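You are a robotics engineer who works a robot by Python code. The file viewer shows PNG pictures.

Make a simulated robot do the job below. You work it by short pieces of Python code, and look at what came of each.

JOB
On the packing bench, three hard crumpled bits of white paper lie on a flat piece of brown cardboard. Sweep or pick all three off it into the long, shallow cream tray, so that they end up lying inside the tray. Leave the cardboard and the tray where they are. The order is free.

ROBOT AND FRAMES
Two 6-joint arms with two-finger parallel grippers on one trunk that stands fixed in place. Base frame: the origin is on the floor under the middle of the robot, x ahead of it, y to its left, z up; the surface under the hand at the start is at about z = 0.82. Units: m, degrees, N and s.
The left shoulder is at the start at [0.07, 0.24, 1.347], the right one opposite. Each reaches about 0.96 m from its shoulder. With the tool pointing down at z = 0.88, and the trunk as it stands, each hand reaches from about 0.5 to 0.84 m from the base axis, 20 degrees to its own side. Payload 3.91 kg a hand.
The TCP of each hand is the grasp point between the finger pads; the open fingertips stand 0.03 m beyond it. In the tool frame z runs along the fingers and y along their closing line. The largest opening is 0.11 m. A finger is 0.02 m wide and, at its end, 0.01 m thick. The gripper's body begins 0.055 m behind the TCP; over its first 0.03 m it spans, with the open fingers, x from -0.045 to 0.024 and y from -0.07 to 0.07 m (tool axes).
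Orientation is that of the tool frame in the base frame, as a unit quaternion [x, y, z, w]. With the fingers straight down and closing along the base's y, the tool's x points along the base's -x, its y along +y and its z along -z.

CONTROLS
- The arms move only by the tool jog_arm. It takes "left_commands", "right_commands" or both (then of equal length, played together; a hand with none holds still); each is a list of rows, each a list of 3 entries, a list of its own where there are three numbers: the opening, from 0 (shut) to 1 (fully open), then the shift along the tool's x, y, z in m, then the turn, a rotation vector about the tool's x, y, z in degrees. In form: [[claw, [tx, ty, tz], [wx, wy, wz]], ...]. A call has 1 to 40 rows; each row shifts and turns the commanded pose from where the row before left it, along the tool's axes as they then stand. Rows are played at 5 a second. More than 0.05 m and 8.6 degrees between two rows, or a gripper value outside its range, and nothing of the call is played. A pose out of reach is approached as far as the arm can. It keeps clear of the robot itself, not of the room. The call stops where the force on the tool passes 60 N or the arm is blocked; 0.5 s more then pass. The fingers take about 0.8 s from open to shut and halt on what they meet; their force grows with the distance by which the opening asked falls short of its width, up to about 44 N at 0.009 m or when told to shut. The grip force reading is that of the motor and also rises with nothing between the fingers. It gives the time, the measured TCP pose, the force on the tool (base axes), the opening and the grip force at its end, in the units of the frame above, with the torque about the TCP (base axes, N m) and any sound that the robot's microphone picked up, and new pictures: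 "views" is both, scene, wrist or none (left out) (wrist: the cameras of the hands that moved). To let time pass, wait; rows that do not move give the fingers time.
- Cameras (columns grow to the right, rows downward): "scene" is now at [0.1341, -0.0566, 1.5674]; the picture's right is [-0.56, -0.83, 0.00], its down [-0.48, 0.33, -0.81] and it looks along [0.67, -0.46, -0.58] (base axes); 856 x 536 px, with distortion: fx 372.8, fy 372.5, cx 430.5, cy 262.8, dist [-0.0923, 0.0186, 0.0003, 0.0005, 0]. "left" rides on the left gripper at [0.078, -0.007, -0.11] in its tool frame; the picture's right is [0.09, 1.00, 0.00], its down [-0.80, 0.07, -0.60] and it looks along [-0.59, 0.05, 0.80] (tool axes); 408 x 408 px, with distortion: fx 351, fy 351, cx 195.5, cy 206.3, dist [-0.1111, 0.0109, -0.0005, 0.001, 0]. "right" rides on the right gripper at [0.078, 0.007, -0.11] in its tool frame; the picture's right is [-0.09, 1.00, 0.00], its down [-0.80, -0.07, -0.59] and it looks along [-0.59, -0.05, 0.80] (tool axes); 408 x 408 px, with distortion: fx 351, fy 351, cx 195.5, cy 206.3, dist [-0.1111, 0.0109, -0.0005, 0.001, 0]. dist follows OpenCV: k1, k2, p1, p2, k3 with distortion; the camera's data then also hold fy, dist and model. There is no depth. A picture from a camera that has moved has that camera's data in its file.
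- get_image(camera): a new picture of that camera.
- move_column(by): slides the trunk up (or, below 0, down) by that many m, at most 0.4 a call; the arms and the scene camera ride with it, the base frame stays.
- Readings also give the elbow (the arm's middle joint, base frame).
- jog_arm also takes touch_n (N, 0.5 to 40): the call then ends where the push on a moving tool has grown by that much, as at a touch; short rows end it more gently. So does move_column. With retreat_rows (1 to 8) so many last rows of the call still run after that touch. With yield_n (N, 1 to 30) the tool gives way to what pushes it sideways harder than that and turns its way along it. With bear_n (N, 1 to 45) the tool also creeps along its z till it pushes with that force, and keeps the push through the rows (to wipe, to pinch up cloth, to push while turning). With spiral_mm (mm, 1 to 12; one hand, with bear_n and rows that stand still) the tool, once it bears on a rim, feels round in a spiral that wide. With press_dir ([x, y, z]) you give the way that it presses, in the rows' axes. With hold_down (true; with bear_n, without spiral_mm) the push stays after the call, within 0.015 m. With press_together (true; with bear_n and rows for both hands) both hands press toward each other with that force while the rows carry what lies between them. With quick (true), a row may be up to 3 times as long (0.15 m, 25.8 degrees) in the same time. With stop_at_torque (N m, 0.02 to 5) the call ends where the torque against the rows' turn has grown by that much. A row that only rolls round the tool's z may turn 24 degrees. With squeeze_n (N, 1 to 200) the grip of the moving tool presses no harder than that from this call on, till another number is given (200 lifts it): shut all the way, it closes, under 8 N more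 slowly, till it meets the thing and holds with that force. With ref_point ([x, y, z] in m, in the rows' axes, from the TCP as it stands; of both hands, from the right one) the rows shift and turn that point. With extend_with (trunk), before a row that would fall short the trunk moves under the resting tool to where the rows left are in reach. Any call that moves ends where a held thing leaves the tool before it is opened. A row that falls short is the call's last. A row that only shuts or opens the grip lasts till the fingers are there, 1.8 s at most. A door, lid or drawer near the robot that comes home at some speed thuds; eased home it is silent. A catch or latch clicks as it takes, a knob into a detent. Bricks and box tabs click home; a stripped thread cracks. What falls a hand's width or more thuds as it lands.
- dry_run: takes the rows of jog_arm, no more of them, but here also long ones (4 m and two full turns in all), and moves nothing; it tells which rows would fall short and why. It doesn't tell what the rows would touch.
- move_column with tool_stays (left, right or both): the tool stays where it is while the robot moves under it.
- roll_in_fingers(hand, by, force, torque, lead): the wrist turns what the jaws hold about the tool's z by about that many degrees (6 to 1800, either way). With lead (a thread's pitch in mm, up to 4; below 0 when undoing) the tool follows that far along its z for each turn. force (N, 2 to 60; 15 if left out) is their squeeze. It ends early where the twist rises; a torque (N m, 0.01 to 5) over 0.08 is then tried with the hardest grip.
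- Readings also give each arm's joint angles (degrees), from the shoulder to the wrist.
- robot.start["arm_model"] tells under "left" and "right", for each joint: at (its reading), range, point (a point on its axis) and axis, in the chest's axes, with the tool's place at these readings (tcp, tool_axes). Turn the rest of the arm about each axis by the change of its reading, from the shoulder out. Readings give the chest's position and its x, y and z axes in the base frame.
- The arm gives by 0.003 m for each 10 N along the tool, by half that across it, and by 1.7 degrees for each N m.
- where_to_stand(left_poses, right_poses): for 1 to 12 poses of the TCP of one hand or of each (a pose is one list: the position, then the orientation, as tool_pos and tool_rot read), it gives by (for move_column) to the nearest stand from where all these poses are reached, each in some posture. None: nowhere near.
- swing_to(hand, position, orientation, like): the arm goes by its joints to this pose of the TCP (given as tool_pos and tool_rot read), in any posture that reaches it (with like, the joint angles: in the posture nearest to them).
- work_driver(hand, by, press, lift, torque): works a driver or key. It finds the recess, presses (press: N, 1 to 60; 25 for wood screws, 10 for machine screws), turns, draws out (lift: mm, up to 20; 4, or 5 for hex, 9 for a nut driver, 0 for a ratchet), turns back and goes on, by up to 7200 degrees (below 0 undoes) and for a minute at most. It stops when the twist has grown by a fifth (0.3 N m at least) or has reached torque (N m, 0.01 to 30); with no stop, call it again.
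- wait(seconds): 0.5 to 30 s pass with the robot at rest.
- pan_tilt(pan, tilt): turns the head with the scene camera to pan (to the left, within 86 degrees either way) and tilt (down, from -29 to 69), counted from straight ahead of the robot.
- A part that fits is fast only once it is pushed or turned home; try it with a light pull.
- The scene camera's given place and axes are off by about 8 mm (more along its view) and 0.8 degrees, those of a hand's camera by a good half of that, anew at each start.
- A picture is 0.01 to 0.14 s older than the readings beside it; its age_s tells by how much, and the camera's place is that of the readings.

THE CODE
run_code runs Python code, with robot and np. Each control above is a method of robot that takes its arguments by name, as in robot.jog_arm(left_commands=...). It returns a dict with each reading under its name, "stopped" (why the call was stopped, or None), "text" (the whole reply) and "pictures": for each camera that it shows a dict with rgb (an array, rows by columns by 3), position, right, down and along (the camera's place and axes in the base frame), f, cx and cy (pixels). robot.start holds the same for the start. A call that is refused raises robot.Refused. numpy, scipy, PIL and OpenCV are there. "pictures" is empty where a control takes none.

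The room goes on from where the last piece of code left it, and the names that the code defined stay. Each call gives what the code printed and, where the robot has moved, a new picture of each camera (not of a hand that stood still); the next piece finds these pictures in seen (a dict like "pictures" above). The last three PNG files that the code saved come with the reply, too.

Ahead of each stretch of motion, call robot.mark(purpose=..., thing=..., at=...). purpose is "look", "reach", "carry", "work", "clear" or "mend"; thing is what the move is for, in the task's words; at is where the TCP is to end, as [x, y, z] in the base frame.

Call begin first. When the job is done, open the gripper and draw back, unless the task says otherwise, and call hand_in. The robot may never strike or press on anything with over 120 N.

Request:
begin()

```text
The code runs in /workdir/runs/start0.
time_s: 0.0
left_tool_pos: [0.724, 0.2399, 0.9629]
left_tool_rot: [0.0, 1.0, 0.001, -0.001]
left_contact_force: [0.8, -0.7, 0.2]
left_torque: [0.0, -0.01, 0.0]
left_grip_width: 0.11
left_gripper_force: 0.0
left_joint angles: [44.4, 0.1, 0.0, 62.8, 0.1, -107.1, 0.0]
left_elbow: [0.3707, 0.2426, 1.0689]
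right_tool_pos: [0.4362, -0.5392, 1.114]
right_tool_rot: [-0.001, 1.0, 0.001, -0.001]
right_contact_force: [-0.3, 0.3, -0.3]
right_torque: [-0.01, 0.03, 0.02]
right_grip_width: 0.1102
right_gripper_force: 0.1
right_joint angles: [-1.3, 83.8, 0.0, 111.0, 83.7, -91.0, 20.8]
right_elbow: [0.0887, -0.6493, 1.3005]
trunk travel left (down, up): [-0.842, 0.098]
chest position: [0.0048, -0.0028, 1.3453]
chest axes: [[1.0, 0.0004, -0.0029], [-0.0004, 1.0, 0.0015], [0.0029, -0.0015, 1.0]]
head pan, tilt: [-34.3, 35.6]
at 0 s; pictures: scene, right, left
```

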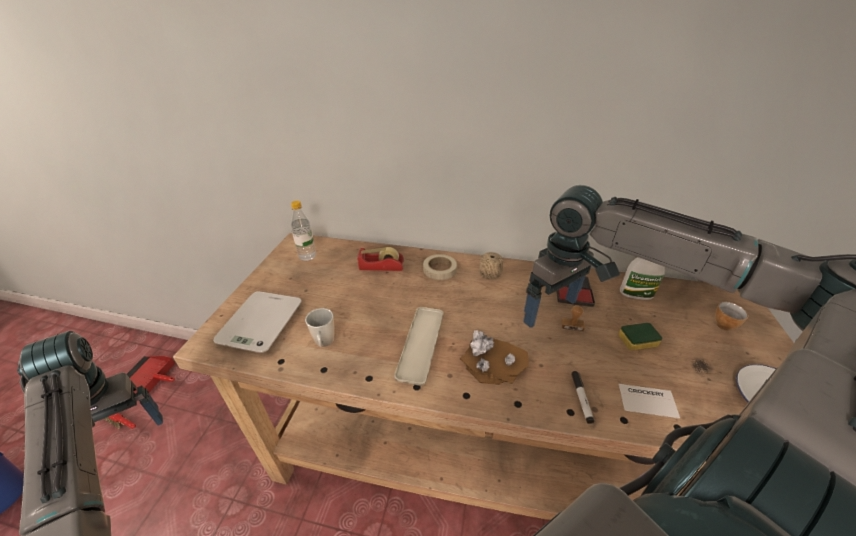

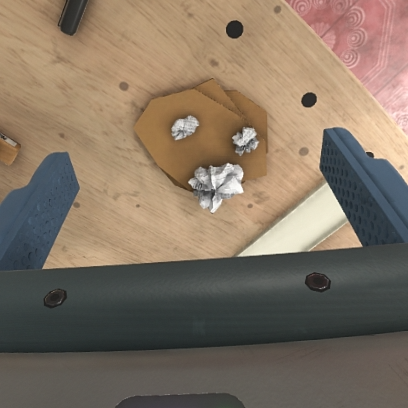

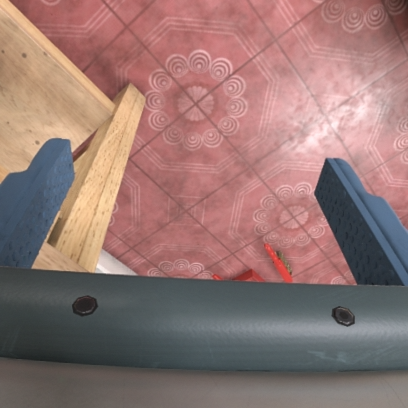

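```python
import cv2
from PIL import Image
S=robot.start
print(S.keys())
for k,p in S['pictures'].items():
    print(k,{a:b for a,b in p.items() if a!='rgb'})
print(S['arm_model'])
sc=S['pictures']['scene']; rt=S['pictures']['right']
def crop(p,x0,y0,x1,y1,s,name):
    im=Image.fromarray(np.asarray(p['rgb']).astype(np.uint8)).crop((x0,y0,x1,y1)).resize(((x1-x0)*s,(y1-y0)*s),Image.BICUBIC); im.save(name)
crop(sc,380,290,560,410,6,'a.png')
crop(rt,110,50,350,290,4,'b.png')
```

```text
dict_keys(['stopped', 'text', 'time_s', 'left_tool_pos', 'left_tool_rot', 'left_contact_force', 'left_torque', 'left_grip_width', 'left_gripper_force', 'left_joint angles', 'left_elbow', 'right_tool_pos', 'right_tool_rot', 'right_contact_force', 'right_torque', 'right_grip_width', 'right_gripper_force', 'right_joint angles', 'right_elbow', 'trunk travel left (down, up)', 'chest position', 'chest axes', 'head pan, tilt', 'pictures', 'arm_model'])
scene {'position': array([ 0.1341, -0.0566,  1.5674]), 'right': array([-5.635e-01, -8.261e-01,  4.000e-04]), 'down': array([-0.4835,  0.3294, -0.811 ]), 'along': array([ 0.6699, -0.4572, -0.585 ]), 'f': 372.8, 'cx': 430.5, 'cy': 262.8, 'fy': 372.5, 'dist': array([-0.0923,  0.0186,  0.0003,  0.0005,  0.    ]), 'model': 'radial', 'age_s': 0.026}
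right {'position': array([ 0.3571, -0.5322,  1.2242]), 'right': array([0.0873, 0.9962, 0.    ]), 'down': array([ 0.8022, -0.0703,  0.593 ]), 'along': array([ 0.5907, -0.0518, -0.8052]), 'f': 351.0, 'cx': 195.5, 'cy': 206.3, 'fy': 351.0, 'dist': array([-0.1111,  0.0109, -0.0005,  0.001 ,  0.    ]), 'model': 'radial', 'age_s': 0.042}
left {'position': array([0.6463, 0.2323, 1.0726]), 'right': array([-0.0884,  0.9961,  0.002 ]), 'down': array([0.8011, 0.0698, 0.5944]), 'along': array([ 0.5919,  0.0542, -0.8041]), 'f': 351.0, 'cx': 195.5, 'cy': 206.3, 'fy': 351.0, 'dist': array([-0.1111,  0.0109, -0.0005,  0.001 ,  0.    ]), 'model': 'radial', 'age_s': 0.024}
{'left': {'at': [44.4, 0.06, 0.0, 62.78, 0.07, -107.07, -0.03], 'range': [[-66.0, 170.0], [-23.0, 147.0], [0.0, 0.0], [2.0, 144.0], [-164.0, 164.0], [-115.0, 115.0], [-172.0, 172.0]], 'point': [[0.0661, 0.1679, 0.0006], [0.0661, 0.2421, 0.0005], [0.1524, 0.2421, -0.0871], [0.368, 0.242, -0.2775], [0.484, 0.2421, -0.2623], [0.7176, 0.2424, -0.1893], [0.7179, 0.2423, -0.2443]], 'axis': [[0.0, -1.0, 0.0015], [0.7124, 0.0011, 0.7018], [0.0, 0.0, 0.0], [0.0007, -1.0, 0.0008], [-0.9545, -0.0009, -0.2982], [0.0004, -1.0, 0.0019], [-0.0049, 0.0019, 1.0]], 'slides': [False, False, False, False, False, False, False], 'tcp': [0.7185, 0.242, -0.3793], 'tool_axes': [[-1.0, 0.0001, -0.0049], [0.0001, 1.0, -0.0019], [0.0049, -0.0019, -1.0]]}, 'right': {'at': [-1.26, 83.79, 0.0, 110.97, 83.69, -90.96, 20.78], 'range': [[-66.0, 170.0], [-23.0, 147.0], [0.0, 0.0], [2.0, 144.0], [-164.0, 164.0], [-115.0, 115.0], [-172.0, 172.0]], 'point': [[0.066, -0.1637, 0.0011], [0.066, -0.2379, 0.0013], [0.0658, -0.3602, -0.0119], [0.0852, -0.6456, -0.0429], [0.1999, -0.6232, -0.0427], [0.4287, -0.5361, -0.0377], [0.4289, -0.5362, -0.0927]], 'axis': [[0.0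, -1.0, 0.0015], [-0.9998, 0.0, 0.0191], [0.0, 0.0, 0.0], [0.019, -0.1067, 0.9941], [0.9343, 0.3558, 0.0203], [0.3558, -0.9345, 0.0034], [0.0046, -0.0019, -1.0]], 'slides': [False, False, False, False, False, False, False], 'tcp': [0.4295, -0.5364, -0.2277], 'tool_axes': [[-1.0, -0.0011, -0.0046], [-0.0011, 1.0, -0.0019], [0.0046, -0.0019, -1.0]]}}
at 0 s; pictures: a.png, b.png
```

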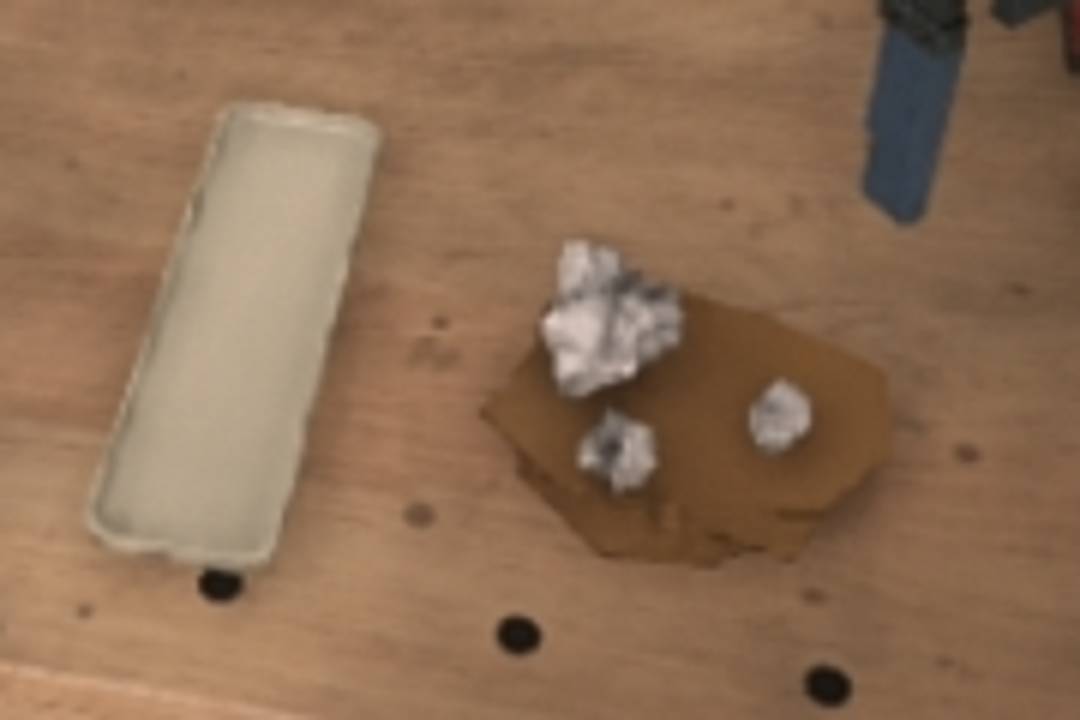

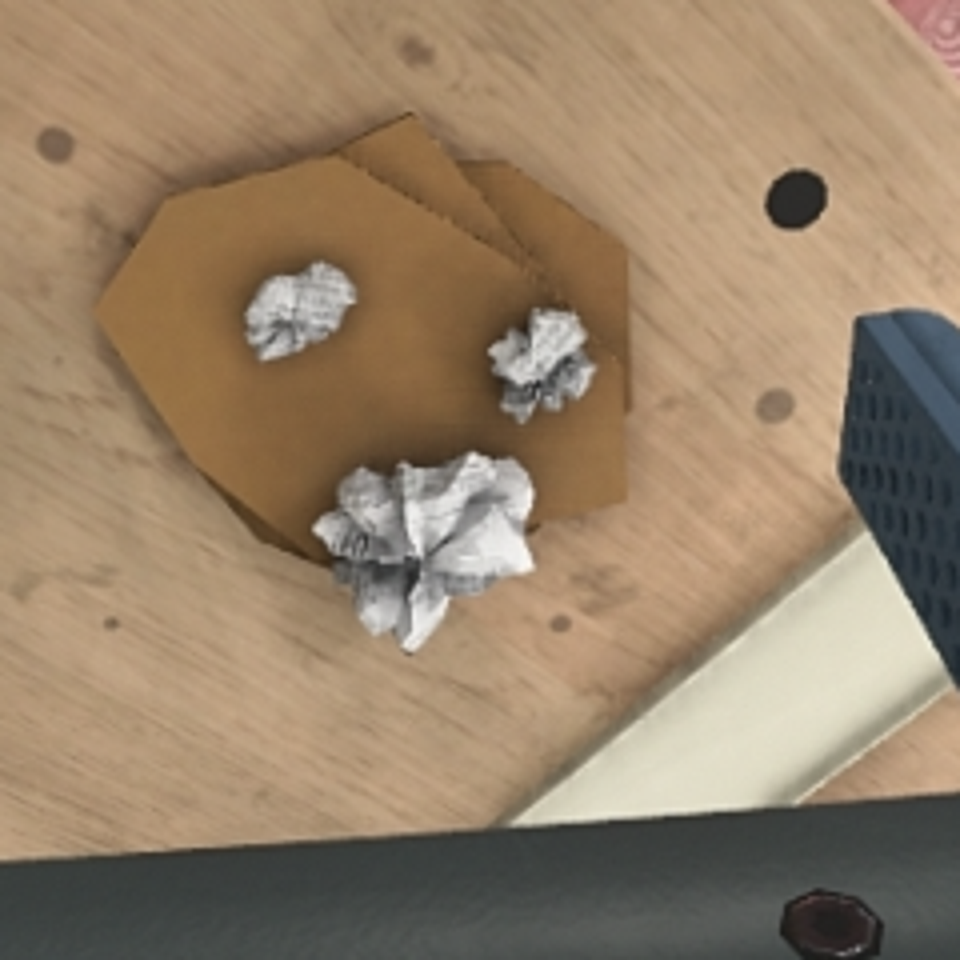

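```python
from scipy.spatial.transform import Rotation as R
def K(p): return np.array([[p['f'],0,p['cx']],[0,p.get('fy',p['f']),p['cy']],[0,0,1.]])
def ray(p,u,v):
    x,y=cv2.undistortPointsIter(np.array([[[u,v]]],float),K(p),np.array(p['dist'],float),None,None,(3,50,1e-9))[0,0]
    d=x*np.array(p['right'])+y*np.array(p['down'])+np.array(p['along'])
    return np.array(p['position']),d/np.linalg.norm(d)
def onz(p,u,v,z):
    o,d=ray(p,u,v); return o+d*(z-o[2])/d[2]
def proj(p,X):
    X=np.atleast_2d(X)-p['position']; M=np.array([p['right'],p['down'],p['along']])
    return cv2.projectPoints((X@M.T).reshape(-1,1,3),np.zeros(3),np.zeros(3),K(p),np.array(p['dist'],float))[0].reshape(-1,2)
def tri(obs):
    A=np.zeros((3,3));b=np.zeros(3);rs=[]
    for p,u,v in obs:
        o,d=ray(p,u,v);M=np.eye(3)-np.outer(d,d);A+=M;b+=M@o;rs.append((o,M))
    X=np.linalg.solve(A,b);return X.round(4),[round(float(np.linalg.norm(M@(X-o))),4) for o,M in rs]
a=lambda u,v:(sc,380+(u+.5)/6-.5,290+(v+.5)/6-.5)
b=lambda u,v:(rt,110+(u+.5)/4-.5,50+(v+.5)/4-.5)
pts={'hole1':(a(518,634),b(796,199)),'hole2':(a(827,686),(rt,234.5,29.3)),'knot':(a(419,514),b(775,405)),'knot2':(a(966,453),b(55,145)),'knot3':(a(440,322),b(561,624)),'knot4':(a(727,204),b(112,624)),
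'big':(a(608,320),b(425,545)),'mid':(a(618,452),b(542,363)),'small':(a(780,416),b(300,310)),'cardcorner':(a(482,411),b(626,498)),'cardc2':(a(886,378),b(96,316))}
for k,o in pts.items(): print(k,tri(o), onz(*o[0],0.82).round(3), onz(*o[1],0.82).round(3))
for uv in [(225,102),(382,122),(270,565),(85,540)]: print('tray',onz(*a(*uv),0.835).round(3))
```

```text
hole1 (array([ 0.5079, -0.4113,  0.8234]), [0.001, 0.001]) [ 0.511 -0.413  0.82 ] [ 0.508 -0.411  0.82 ]
hole2 (array([ 0.4251, -0.496 ,  0.8182]), [0.001, 0.001]) [ 0.425 -0.495  0.82 ] [ 0.424 -0.496  0.82 ]
knot (array([ 0.5745, -0.4127,  0.8252]), [0.0003, 0.0003]) [ 0.578 -0.415  0.82 ] [ 0.577 -0.411  0.82 ]
knot2 (array([ 0.4763, -0.6286,  0.8107]), [0.0002, 0.0002]) [ 0.472 -0.622  0.82 ] [ 0.474 -0.626  0.82 ]
knot3 (array([ 0.6529, -0.4814,  0.8263]), [0.0013, 0.0013]) [ 0.656 -0.484  0.82 ] [ 0.659 -0.481  0.82 ]
knot4 (array([ 0.6405, -0.6397,  0.8214]), [0.003, 0.003]) [ 0.638 -0.639  0.82 ] [ 0.645 -0.641  0.82 ]
big (array([ 0.5984, -0.5277,  0.8502]), [0.0028, 0.0028]) [ 0.614 -0.546  0.82 ] [ 0.621 -0.527  0.82 ]
mid (array([ 0.5445, -0.4893,  0.8419]), [0.0007, 0.0007]) [ 0.556 -0.502  0.82 ] [ 0.556 -0.487  0.82 ]
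small (array([ 0.5235, -0.5599,  0.8367]), [0.0009, 0.0009]) [ 0.531 -0.571  0.82 ] [ 0.532 -0.561  0.82 ]
cardcorner (array([ 0.5981, -0.4615,  0.8342]), [0.0012, 0.0012]) [ 0.606 -0.469  0.82 ] [ 0.608 -0.459  0.82 ]
cardc2 (array([ 0.5245, -0.6247,  0.819 ]), [0.0035, 0.0035]) [ 0.52  -0.624  0.82 ] [ 0.528 -0.624  0.82 ]
tray [ 0.816 -0.475  0.835]
tray [ 0.762 -0.529  0.835]
tray [ 0.582 -0.346  0.835]
tray [ 0.633 -0.292  0.835]
at 0 s; pictures: none, as the robot has not moved
```

```python
def rect(p,z,xc,yc,half,res=0.0004):
    n=int(2*half/res)
    ii,jj=np.meshgrid(np.arange(n),np.arange(n),indexing='ij')
    X=np.stack([xc+half-ii*res,yc+half-jj*res,np.full(ii.shape,z)],-1).reshape(-1,3)
    D=(X-p['position'])@np.array([p['right'],p['down'],p['along']]).T
    x=D[:,0]/D[:,2];y=D[:,1]/D[:,2];r2=x*x+y*y;k1,k2,p1,p2,_=p['dist']
    s=1+k1*r2+k2*r2*r2
    u=(x*s+2*p1*x*y+p2*(r2+2*x*x))*p['f']+p['cx'];v=(y*s+p1*(r2+2*y*y)+2*p2*x*y)*p['fy']+p['cy']
    im=cv2.remap(np.asarray(p['rgb']).astype(np.uint8),u.reshape(n,n).astype('f'),v.reshape(n,n).astype('f'),cv2.INTER_CUBIC)
    st=0.02
    for gx in np.arange(np.ceil((xc-half)/st)*st,xc+half,st):
        i=int((xc+half-gx)/res); cv2.putText(im,f'{gx:.2f}',(0,i+4),0,0.45,(0,0,255),1)
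        for gy in np.arange(np.ceil((yc-half)/st)*st,yc+half,st):
            j=int((yc+half-gy)/res); cv2.circle(im,(j,i),2,(0,0,255),-1)
    for gy in np.arange(np.ceil((yc-half)/st)*st,yc+half,st):
        j=int((yc+half-gy)/res); cv2.putText(im,f'{gy:.2f}'.replace('0.','.'),(j-18,12),0,0.4,(0,0,255),1)
    return im
def avg(cam,n=6):
    ps=[robot.get_image(camera=cam)['pictures'][cam] for _ in range(n)]
    p=dict(ps[0]);p['rgb']=np.mean([q['rgb'] for q in ps],0).astype(np.uint8);return p
sc=avg('scene');rt=avg('right')
Image.fromarray(rect(sc,0.835,0.65,-0.46,0.2)).save('a.png')
Image.fromarray(rect(rt,0.845,0.56,-0.52,0.1,0.0002)).save('b.png')
crop(sc,385,298,455,392,11,'c.png')
```

```text
at 0 s; pictures: a.png, b.png, c.png
```

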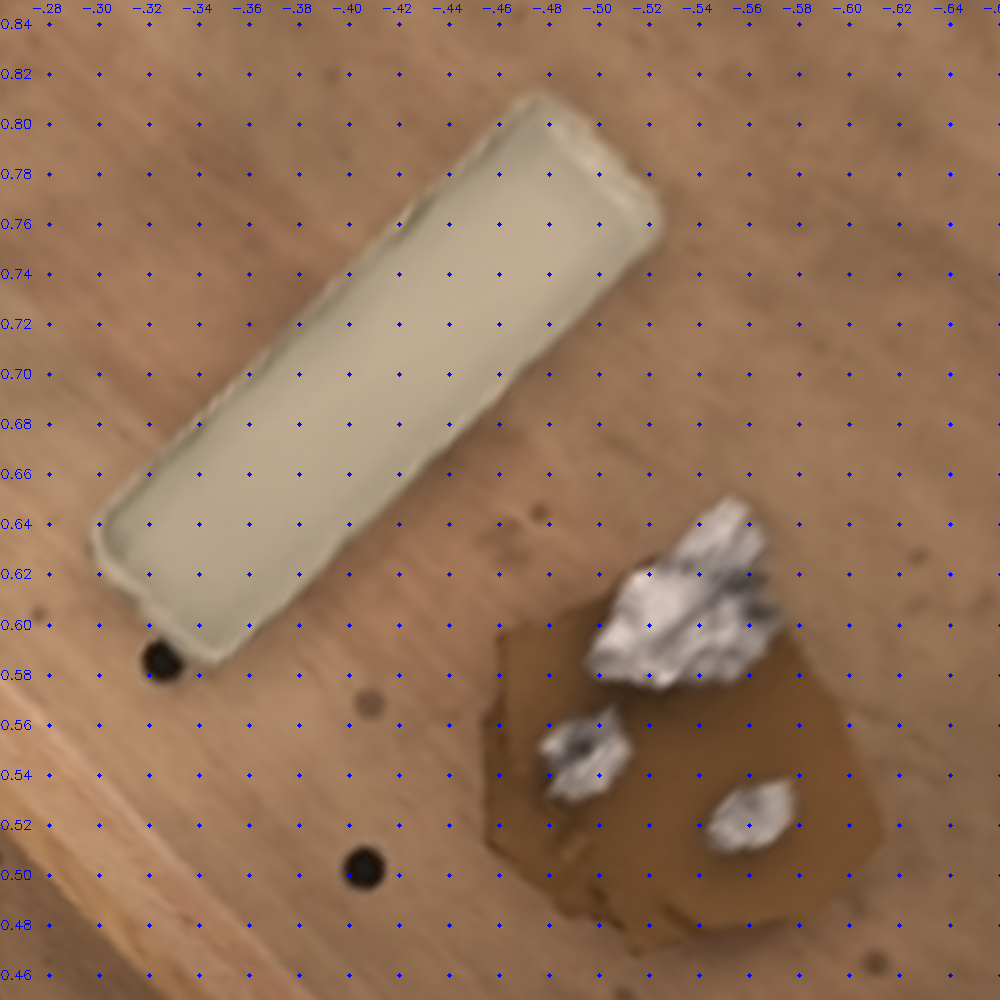

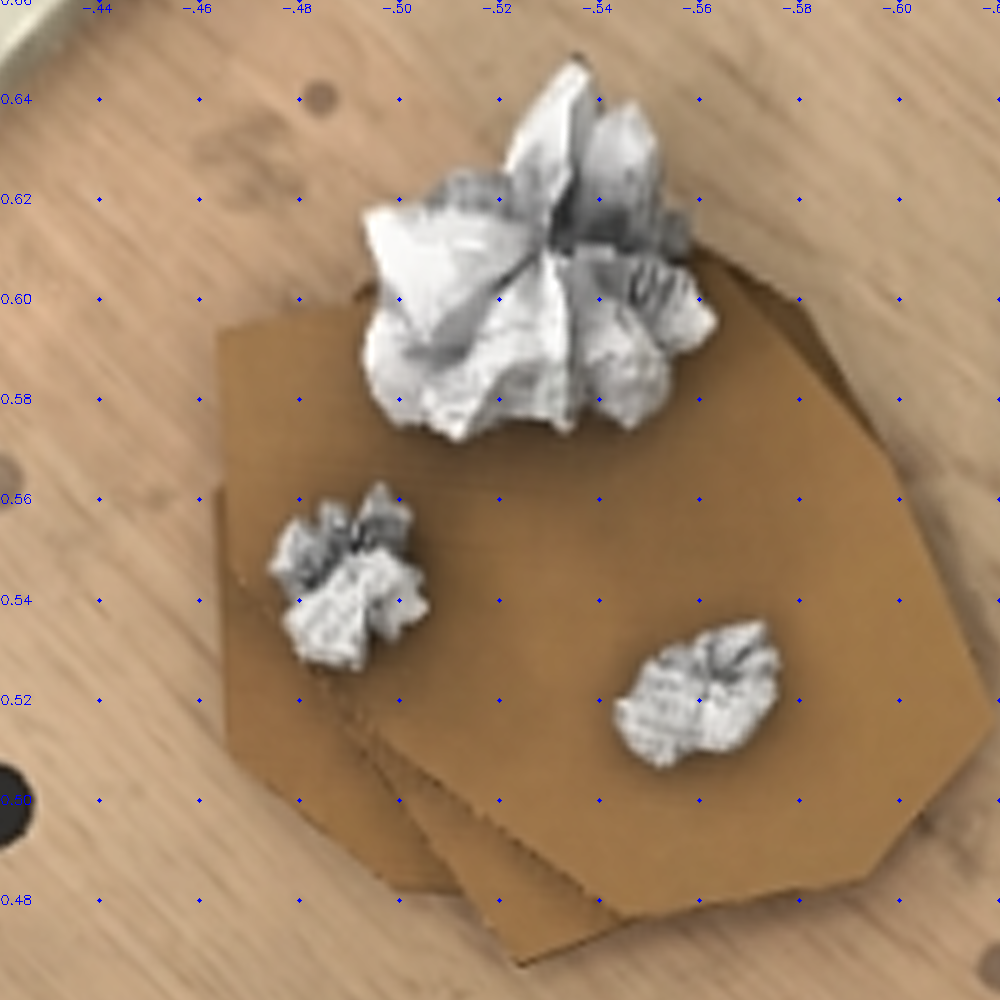

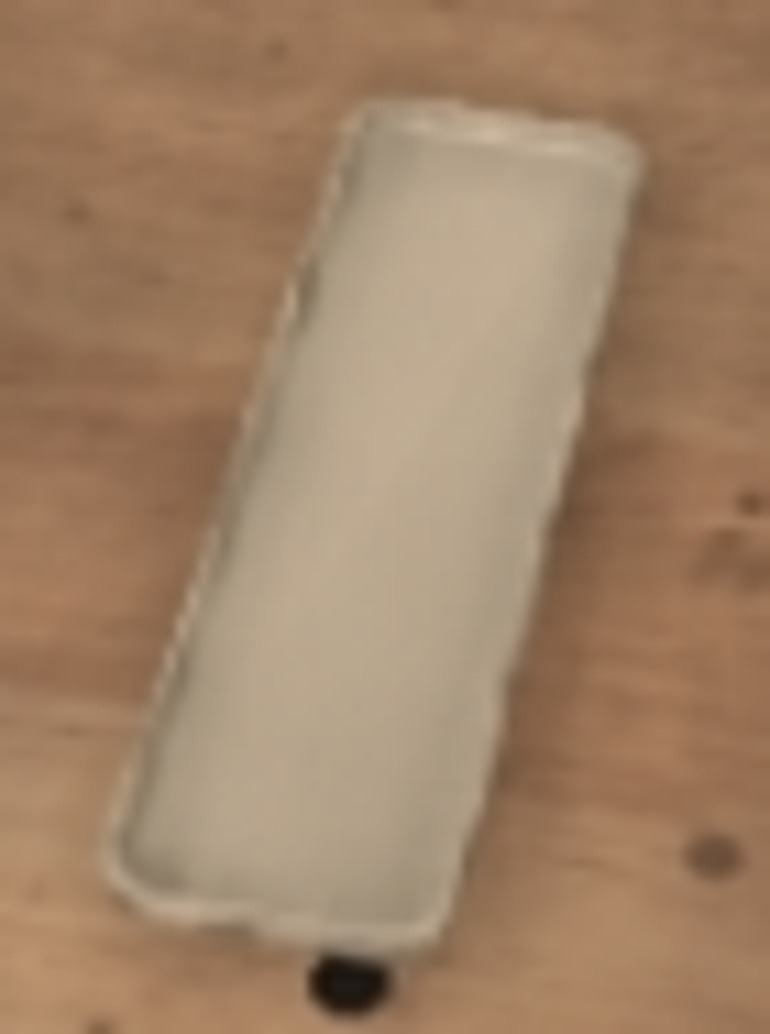

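```python
from scipy.interpolate import PchipInterpolator
R0=R.from_quat([0,1,0,0])
def ori(yaw): return R.from_euler('z',yaw,degrees=True)*R0
last=S
def plan(path,yaw,g0,g1=None,step=0.04,gspan=(0,1),yspan=(0,1),n=None):
    """path: control points of a Bezier curve after the present position"""
    from math import comb
    p0=np.array(last['right_tool_pos']);r0=R.from_quat(last['right_tool_rot'])
    if g1 is None:g1=g0
    C=np.array([p0]+[np.array(q,float) for q in path]);m=len(C)-1
    t=np.linspace(0,1,400)
    B=sum(comb(m,i)*((1-t)**(m-i)*t**i)[:,None]*C[i] for i in range(m+1))
    L=np.r_[0,np.cumsum(np.linalg.norm(np.diff(B,axis=0),axis=1))]
    rv=(r0.inv()*ori(yaw)).as_rotvec()
    if n is None: n=int(max(3,np.ceil(1.5*L[-1]/step),np.ceil(1.5*np.degrees(np.linalg.norm(rv))/(yspan[1]-yspan[0])/8.2)))
    rows=[];pp,rp=p0,r0
    for i in range(1,n+1):
        u=i/n;s=3*u*u-2*u**3
        p=np.array([np.interp(s*L[-1],L,B[:,k]) for k in range(3)])
        r=r0*R.from_rotvec(rv*np.clip((s-yspan[0])/(yspan[1]-yspan[0]),0,1))
        g=g0+(g1-g0)*np.clip((s-gspan[0])/(gspan[1]-gspan[0]),0,1)
        rows.append([float(g),rp.inv().apply(p-pp).tolist(),(rp.inv()*r).as_rotvec(degrees=True).tolist()])
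        pp,rp=p,r
    return rows
def go(rows,**k):
    global last
    last=robot.jog_arm(right_commands=rows,**k)
    print({a:last.get(a) for a in ['stopped','time_s','right_tool_pos','right_tool_rot','right_contact_force','right_grip_width','right_gripper_force']})
    for l in last['text'].split('\n'):
        if 'sound' in l or 'short' in l or 'heard' in l: print(l)
    return last
print(robot.dry_run(right_commands=plan([[0.73,-0.44,0.86]],45,1))['text'])
tgt=[0.598,-0.528,0.95]
rows=plan([[0.57,-0.53,1.06],tgt],10,1,step=0.045)
print(robot.dry_run(right_commands=rows)['text'])
robot.mark(purpose='reach',thing='big crumpled bit of white paper',at=tgt)
go(rows)
```

```text
every row is in reach
right hand would fall short: row 4 (row 4: joint 5 at its end (1 is at the shoulder); short by 0.022 m and 1.0 degrees; another posture of the arm reaches the last pose; with extend_with the robot looks for a place from which the rows are in reach)
{'stopped': None, 'time_s': 3.1, 'right_tool_pos': [0.5943, -0.5282, 0.9523], 'right_tool_rot': [-0.086, 0.996, 0.001, 0.001], 'right_contact_force': [0.1, -0.1, -0.9], 'right_grip_width': 0.1102, 'right_gripper_force': 0.1}
at 3 s; pictures: scene, right
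```

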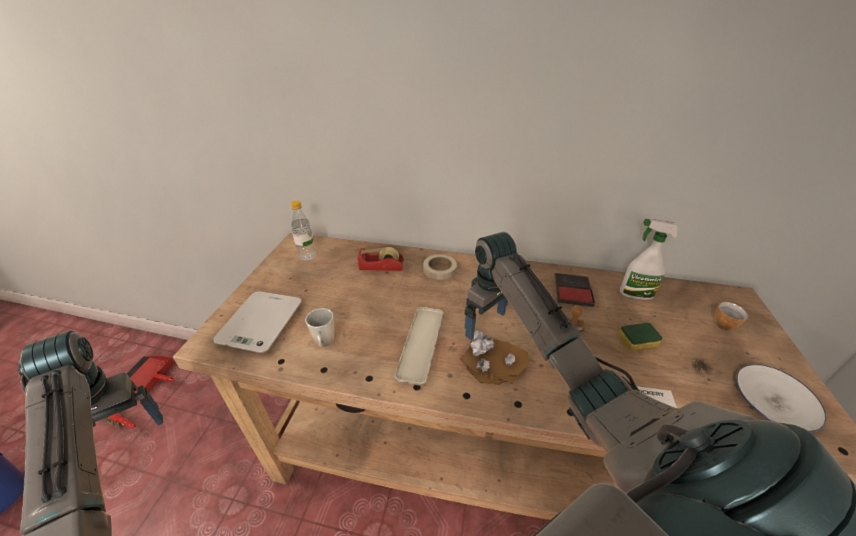

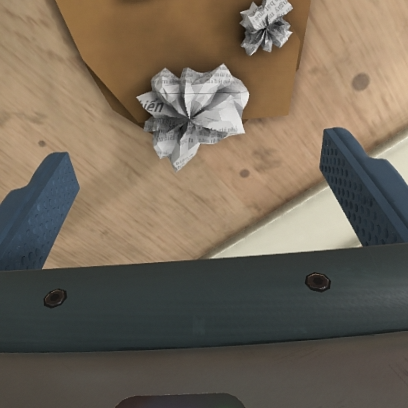

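```python
print(last['text'])
r2=avg('right');s2=avg('scene')
crop(r2,100,0,320,190,5,'a.png')
crop(rt,170,110,280,220,9,'b.png')
Image.fromarray(rect(r2,0.852,0.58,-0.52,0.08,0.00016)).save('c.png')
```

```text
time_s: 3.1
left_tool_pos: [0.7244, 0.2395, 0.9626]
left_tool_rot: [0.0, 1.0, 0.001, -0.001]
left_contact_force: [0.0, 0.6, -0.8]
left_torque: [-0.02, -0.01, -0.01]
left_grip_width: 0.11
left_gripper_force: 0.1
left_joint angles: [44.4, 0.0, 0.0, 62.9, -0.1, -107.2, 0.0]
left_elbow: [0.3738, 0.2404, 1.0681]
right_tool_pos: [0.5943, -0.5282, 0.9523]
right_tool_rot: [-0.086, 0.996, 0.001, 0.001]
right_contact_force: [0.1, -0.1, -0.9]
right_torque: [0.0, -0.02, 0.0]
right_grip_width: 0.1102
right_gripper_force: 0.1
right_joint angles: [27.7, 34.3, 0.0, 77.3, 31.6, -106.8, -17.4]
right_elbow: [0.2463, -0.4704, 1.0569]
right joints allow a turn about the tool's z of: [190.0, -150.0]
trunk travel left (down, up): [-0.842, 0.098]
chest position: [0.0047, -0.0004, 1.3465]
chest axes: [[1.0, 0.0, -0.0035], [0.0, 1.0, 0.001], [0.0035, -0.001, 1.0]]
head pan, tilt: [-34.3, 35.6]
at 3 s; pictures: a.png, b.png, c.png
```

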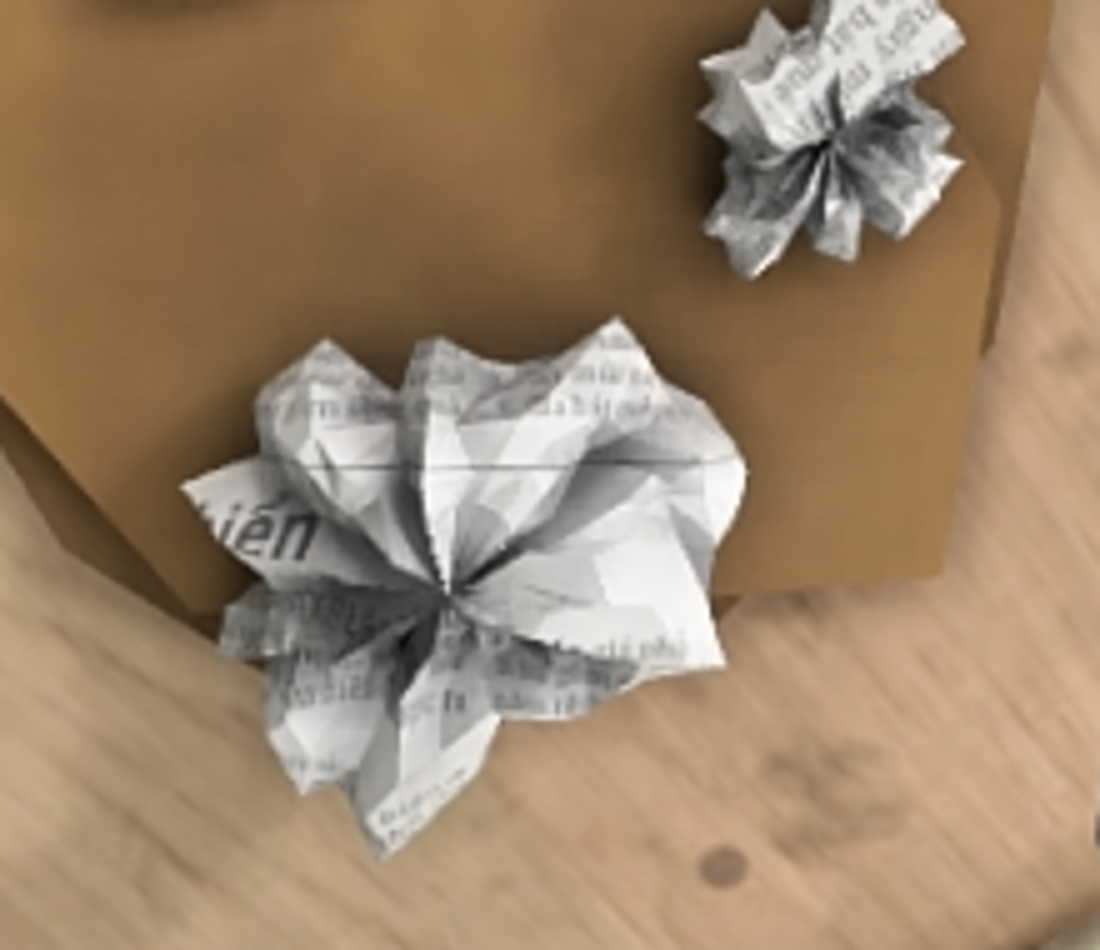

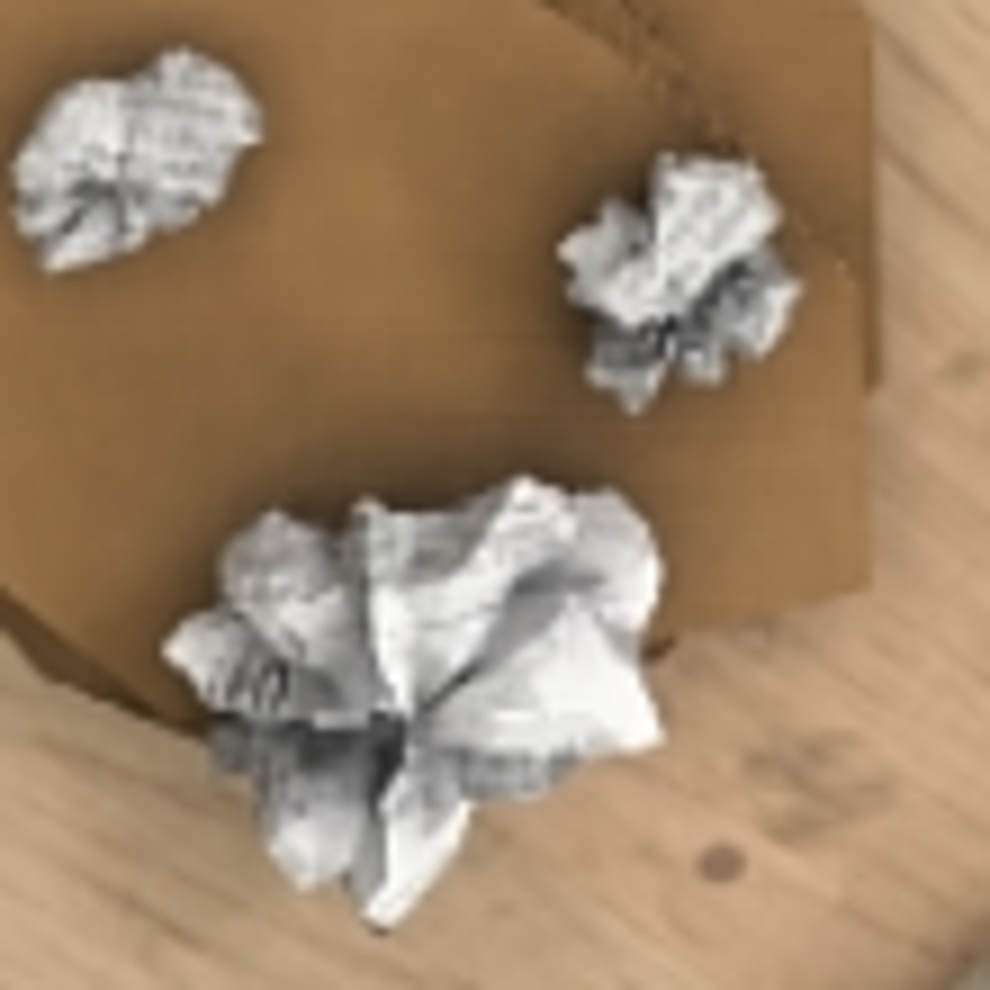

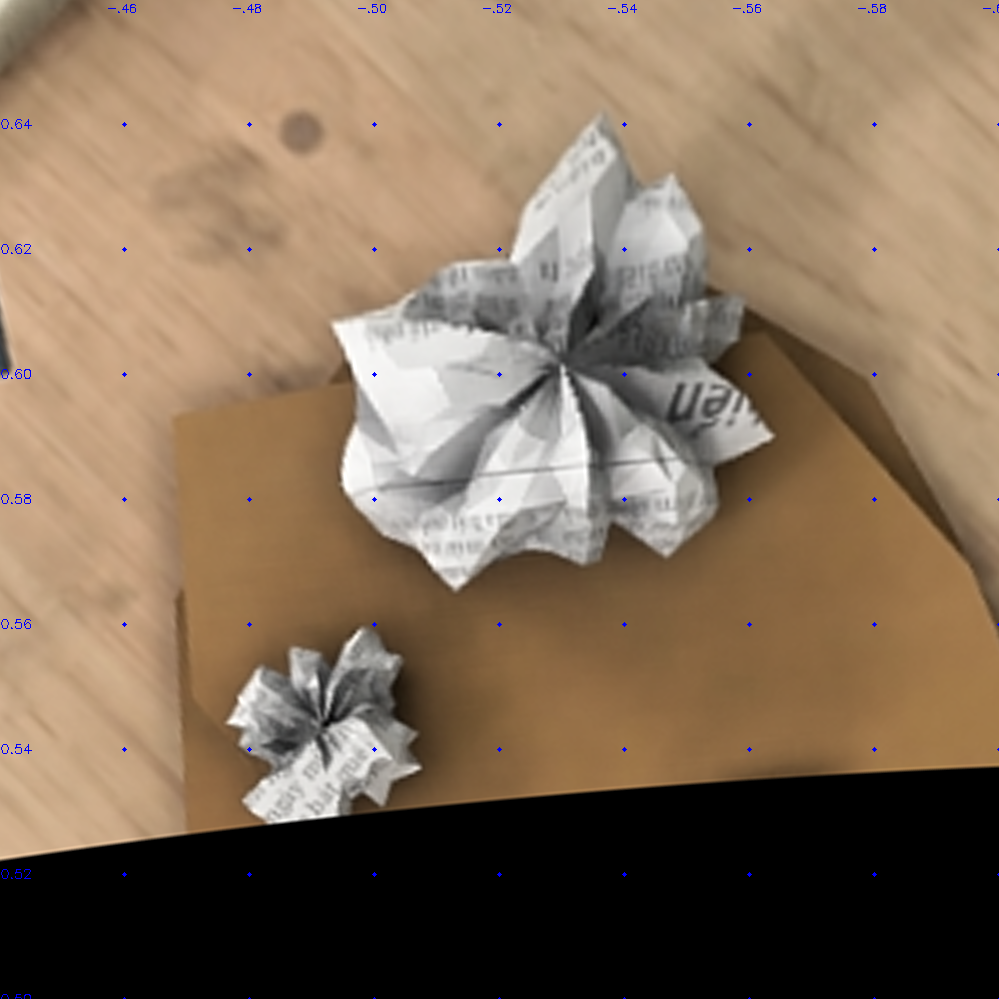

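```python
def cc(p,x0,y0,s): return lambda u,v:(p,x0+(u+.5)/s-.5,y0+(v+.5)/s-.5)
A=cc(r2,100,0,5);B=cc(rt,170,110,9)
pts={'knot':(A(722,866),B(721,863)),'cardcorner':(A(941,573),B(868,589)),'lowcard':(A(66,548),B(50,678)),'cardjoin':(A(983,356),B(873,388)),
'tipfar':(A(385,860),B(378,928)),'tipfar2':(A(303,795),B(305,888)),'tipL':(A(724,666),B(661,741)),'tipR':(A(182,487),B(164,651)),'near1':(A(617,318),B(522,478)),'near2':(A(329,338),B(275,511)),'near3':(A(437,338),B(367,500)),'centre':(A(448,594),B(411,720)),'L2':(A(746,470),B(662,570)),'R2':(A(219,652),B(215,768)),'pk':(A(655,477),B(572,592)),
'mid far':(A(750,279),B(634,413)),'mid L':(A(962,162),B(801,288)),'mid R':(A(701,65),B(558,249)),'mid c':(A(828,146),B(675,320)),'mid L2':(A(964,42),B(781,216)),'mid3':(A(765,9),B(610,199)),'mid4':(A(853,260),B(718,383))}
for k,o in pts.items(): print(k,tri(o))
print(tri([A(722,866),B(721,863),a(440,322)]),tri([A(941,573),B(868,589),a(482,411)]))
crop(sc,450,318,540,392,11,'a.png')
```

```text
knot (array([ 0.6551, -0.4819,  0.8245]), [0.0006, 0.0006])
cardcorner (array([ 0.5991, -0.4624,  0.8366]), [0.0005, 0.0005])
lowcard (array([ 0.6064, -0.5816,  0.8338]), [0.0005, 0.0005])
cardjoin (array([ 0.5718, -0.4608,  0.8271]), [0.0004, 0.0004])
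tipfar (array([ 0.6386, -0.5356,  0.8571]), [0.0001, 0.0001])
tipfar2 (array([ 0.626 , -0.546 ,  0.8633]), [0.0005, 0.0005])
tipL (array([ 0.602 , -0.4956,  0.8671]), [0.0005, 0.0005])
tipR (array([ 0.5884, -0.5624,  0.857 ]), [0.0004, 0.0004])
near1 (array([ 0.564 , -0.5129,  0.8592]), [0.0006, 0.0006])
near2 (array([ 0.571 , -0.5458,  0.8512]), [0.0005, 0.0005])
near3 (array([ 0.5698, -0.5332,  0.8521]), [0.0004, 0.0004])
centre (array([ 0.595 , -0.5295,  0.8683]), [0.0005, 0.0005])
L2 (array([ 0.5813, -0.4945,  0.8562]), [0.001, 0.001])
R2 (array([ 0.6114, -0.5579,  0.853 ]), [0.0008, 0.0008])
pk (array([ 0.5817, -0.5064,  0.86  ]), [0.0003, 0.0003])
mid far (array([ 0.5602, -0.4971,  0.8506]), [0.0006, 0.0006])
mid L (array([ 0.5452, -0.4745,  0.8474]), [0.0005, 0.0005])
mid R (array([ 0.5383, -0.5059,  0.8451]), [0.0004, 0.0004])
mid c (array([ 0.5439, -0.4921,  0.8567]), [0.0005, 0.0005])
mid L2 (array([ 0.5322, -0.4782,  0.8527]), [0.0007, 0.0007])
mid3 (array([ 0.5318, -0.4992,  0.8447]), [0.0007, 0.0007])
mid4 (array([ 0.5569, -0.4857,  0.8502]), [0.0004, 0.0004])
(array([ 0.654 , -0.4821,  0.8249]), [0.0006, 0.0011, 0.0014]) (array([ 0.5994, -0.4618,  0.8337]), [0.0005, 0.0016, 0.002])
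at 3 s; pictures: a.png
```

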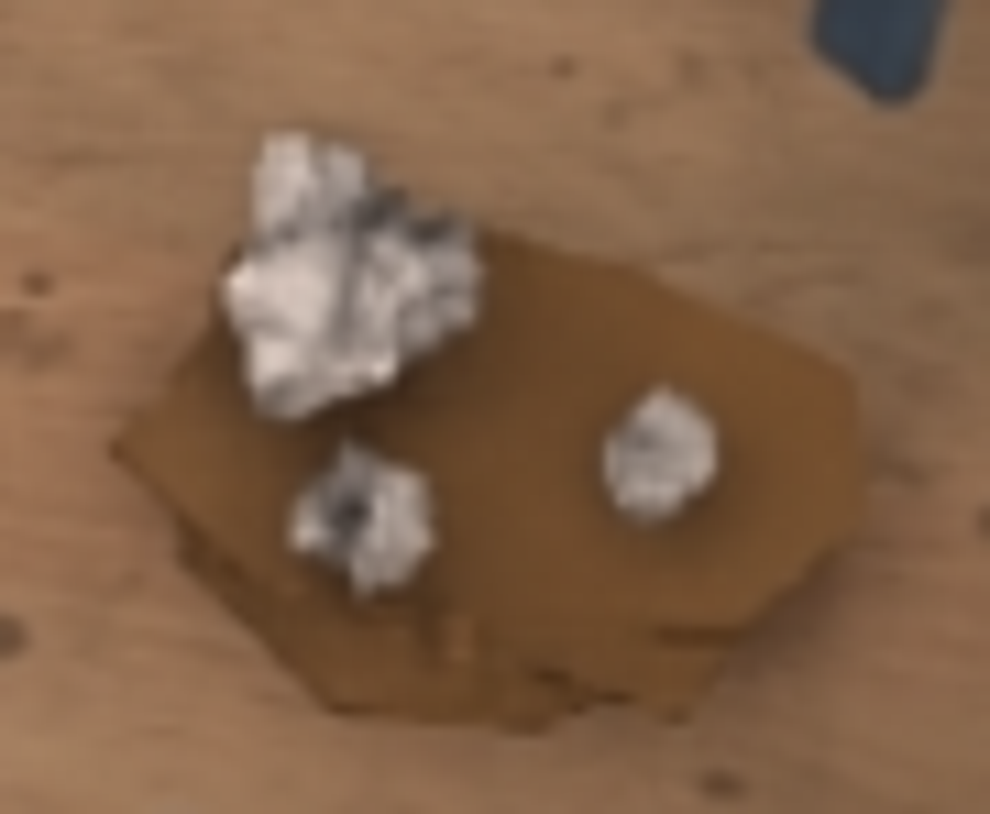

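```python
def chk(rows):
    t=robot.dry_run(right_commands=rows)['text']
    assert 'every row is in reach' in t,t
    return rows
Z=[0,0,0]
tgt=[0.594,-0.5275,0.871]
rows=chk(plan([tgt],10,1,0.88,step=0.03))
robot.mark(purpose='reach',thing='big crumpled bit of white paper',at=tgt)
go(rows)
if last['stopped'] is None and np.linalg.norm(np.array(last['right_tool_pos'])-tgt)<0.005:
    go([[0,Z,Z]],squeeze_n=12)
```

```text
{'stopped': None, 'time_s': 4.6, 'right_tool_pos': [0.5954, -0.5272, 0.8709], 'right_tool_rot': [-0.088, 0.996, -0.003, -0.002], 'right_contact_force': [0.0, -0.1, -0.1], 'right_grip_width': 0.0977, 'right_gripper_force': 0.0}
{'stopped': None, 'time_s': 8.1, 'right_tool_pos': [0.5951, -0.5271, 0.8712], 'right_tool_rot': [-0.087, 0.996, 0.0, -0.001], 'right_contact_force': [0.3, -0.3, 0.4], 'right_grip_width': 0.0558, 'right_gripper_force': 5.6}
at 8 s; pictures: scene, right
```

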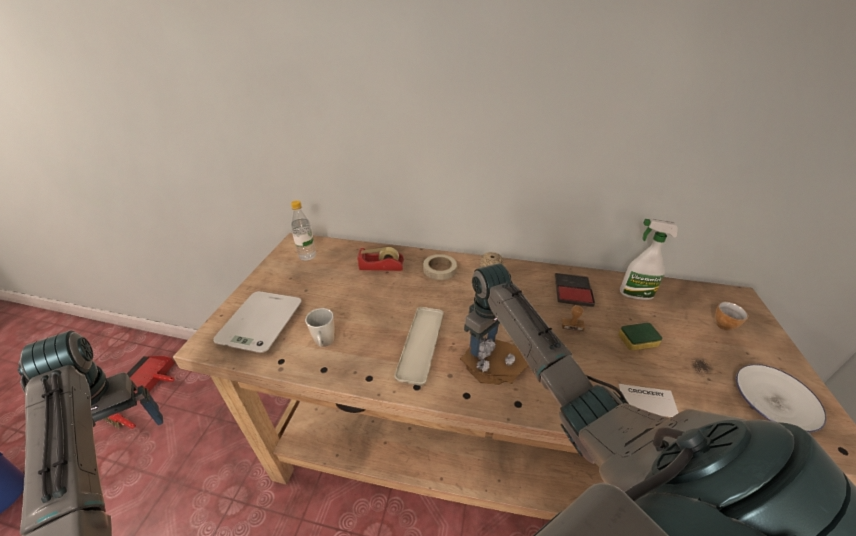

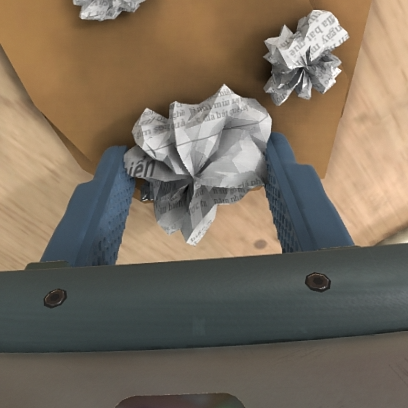

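```python
r3=avg('right')
def ac(a_,c_,z): return [float((a_+c_)*0.5**.5),float((c_-a_)*0.5**.5),z]
print(robot.dry_run(right_commands=plan([ac(0.845,0.203,0.855)],20,0))['text'])
tgt=ac(0.84,0.203,0.905)
rows=chk(plan([[0.595,-0.527,0.97],[tgt[0]-0.02,tgt[1]-0.01,0.96],tgt],20,0,yspan=(0.15,1)))
robot.mark(purpose='carry',thing='big crumpled bit of white paper',at=tgt)
go(rows)
r4=avg('right');s4=avg('scene')
crop(r4,0,0,408,280,3,'a.png');crop(s4,380,280,540,400,7,'b.png')
```

```text
every row is in reach
{'stopped': None, 'time_s': 11.3, 'right_tool_pos': [0.7372, -0.4519, 0.9045], 'right_tool_rot': [-0.174, 0.985, 0.0, -0.001], 'right_contact_force': [0.5, 0.8, 0.6], 'right_grip_width': 0.0448, 'right_gripper_force': 8.3}
at 11 s; pictures: scene, right, a.png, b.png
```

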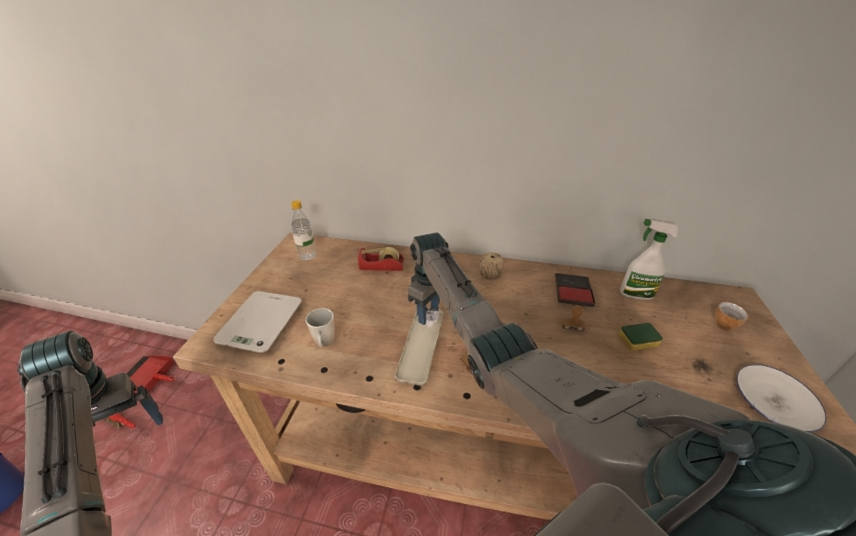

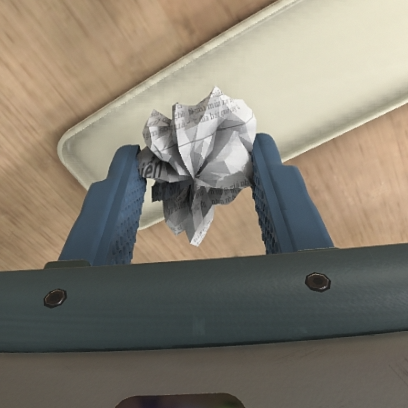

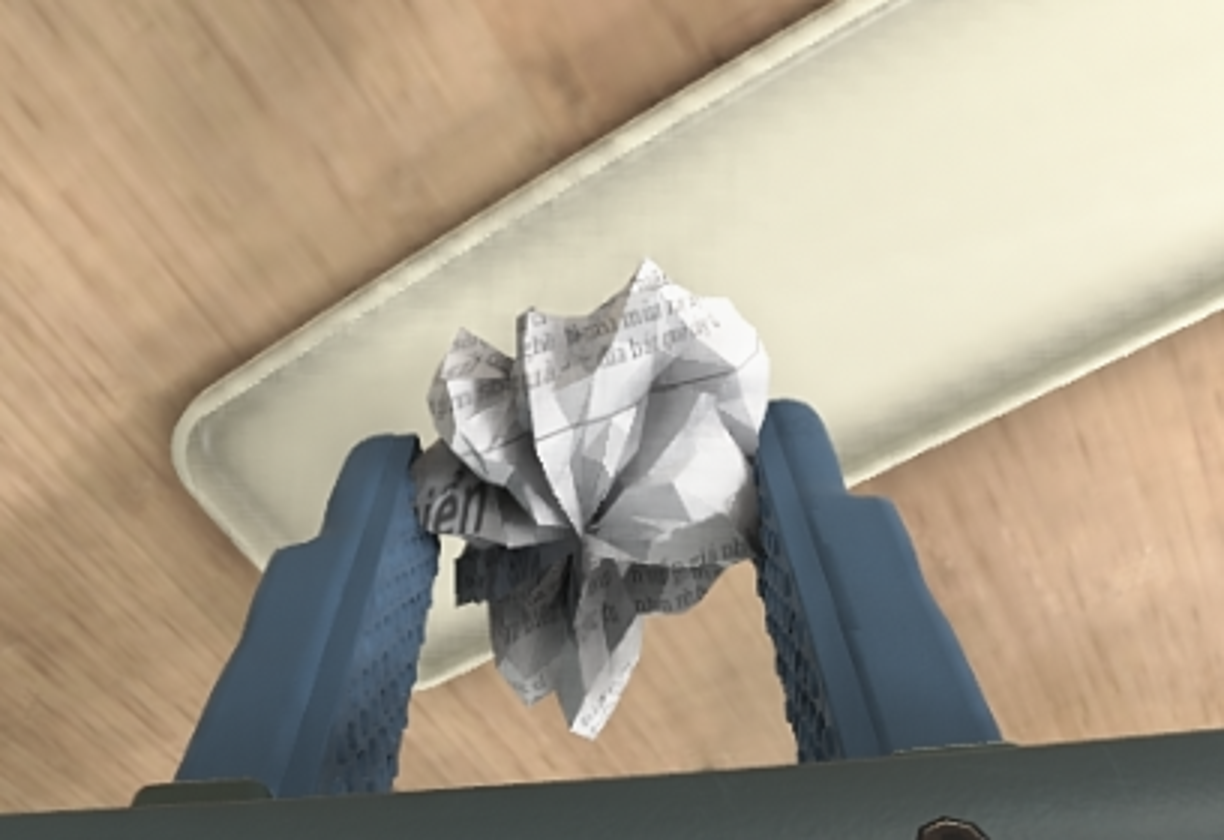

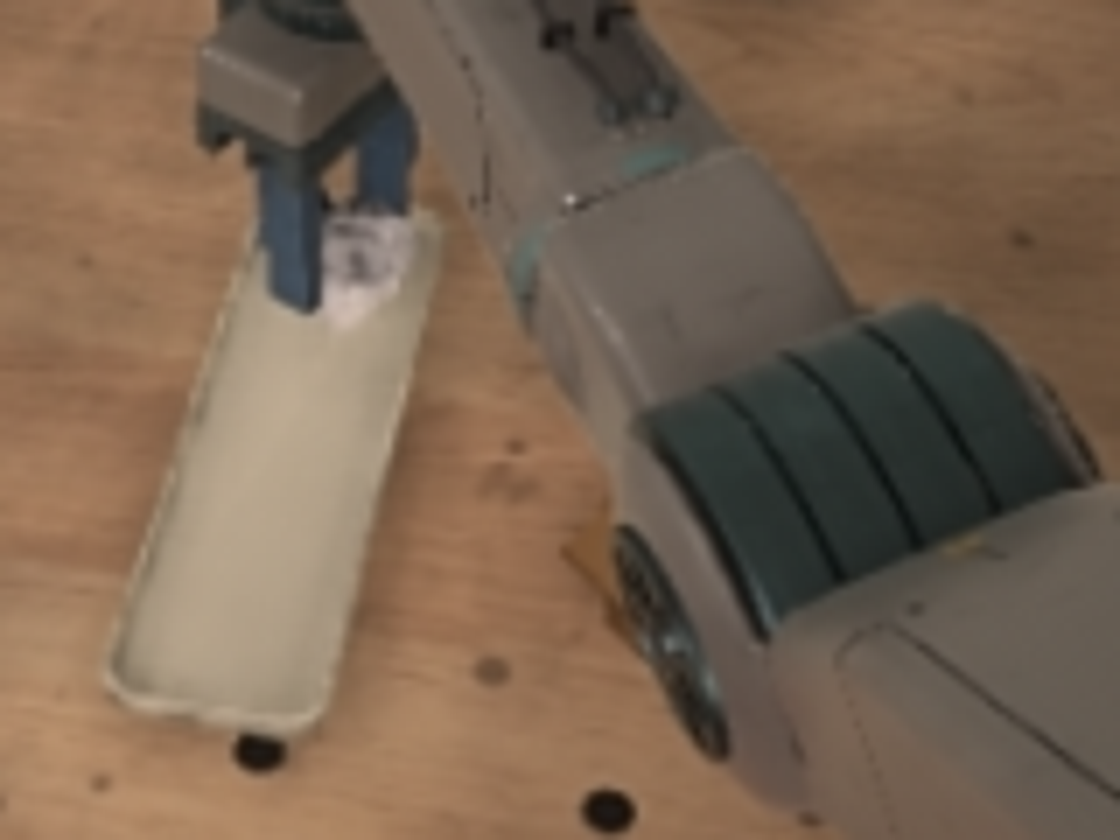

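```python
A=cc(r4,0,0,3);B=cc(s4,380,280,7)
def toac(X): return np.round([(X[0]-X[1])*.5**.5,(X[0]+X[1])*.5**.5,X[2]],4)
print(tri([A(176,425),B(438,215)]))
for z in (0.83,0.835,0.84):
    print(z,[toac(onz(*A(*uv),z))[:2] for uv in [(832,2),(500,200),(215,382),(1222,320),(850,489),(440,682),(190,495),(258,570)]])
    print('   ',[toac(onz(*B(*uv),z))[:2] for uv in [(441,235),(329,700),(105,665),(250,225),(220,724)]])
```

```text
(array([ 0.7675, -0.528 ,  0.8299]), [0.0004, 0.0004])
0.83 [array([0.7759, 0.1657]), array([0.8381, 0.1663]), array([0.9033, 0.1669]), array([0.7311, 0.2502]), array([0.8075, 0.2494]), array([0.9081, 0.2498]), array([0.9245, 0.1832]), array([0.9243, 0.2046])]
    [array([0.9043, 0.1658]), array([0.6722, 0.1665]), array([0.6718, 0.2448]), array([0.8955, 0.2435]), array([0.6557, 0.2006])]
0.835 [array([0.7766, 0.1648]), array([0.8371, 0.1654]), array([0.9005, 0.166 ]), array([0.733 , 0.2471]), array([0.8073, 0.2462]), array([0.9052, 0.2467]), array([0.9212, 0.1818]), array([0.921 , 0.2027])]
    [array([0.8991, 0.1651]), array([0.6685, 0.1658]), array([0.6681, 0.2435]), array([0.8903, 0.2422]), array([0.6521, 0.1996])]
0.84 [array([0.7773, 0.1639]), array([0.8361, 0.1645]), array([0.8978, 0.165 ]), array([0.7349, 0.2439]), array([0.8072, 0.2431]), array([0.9023, 0.2435]), array([0.9179, 0.1804]), array([0.9177, 0.2008])]
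    [array([0.8939, 0.1643]), array([0.6649, 0.165 ]), array([0.6645, 0.2422]), array([0.8852, 0.241 ]), array([0.6486, 0.1986])]
at 11 s; pictures: none, as the robot has not moved
```

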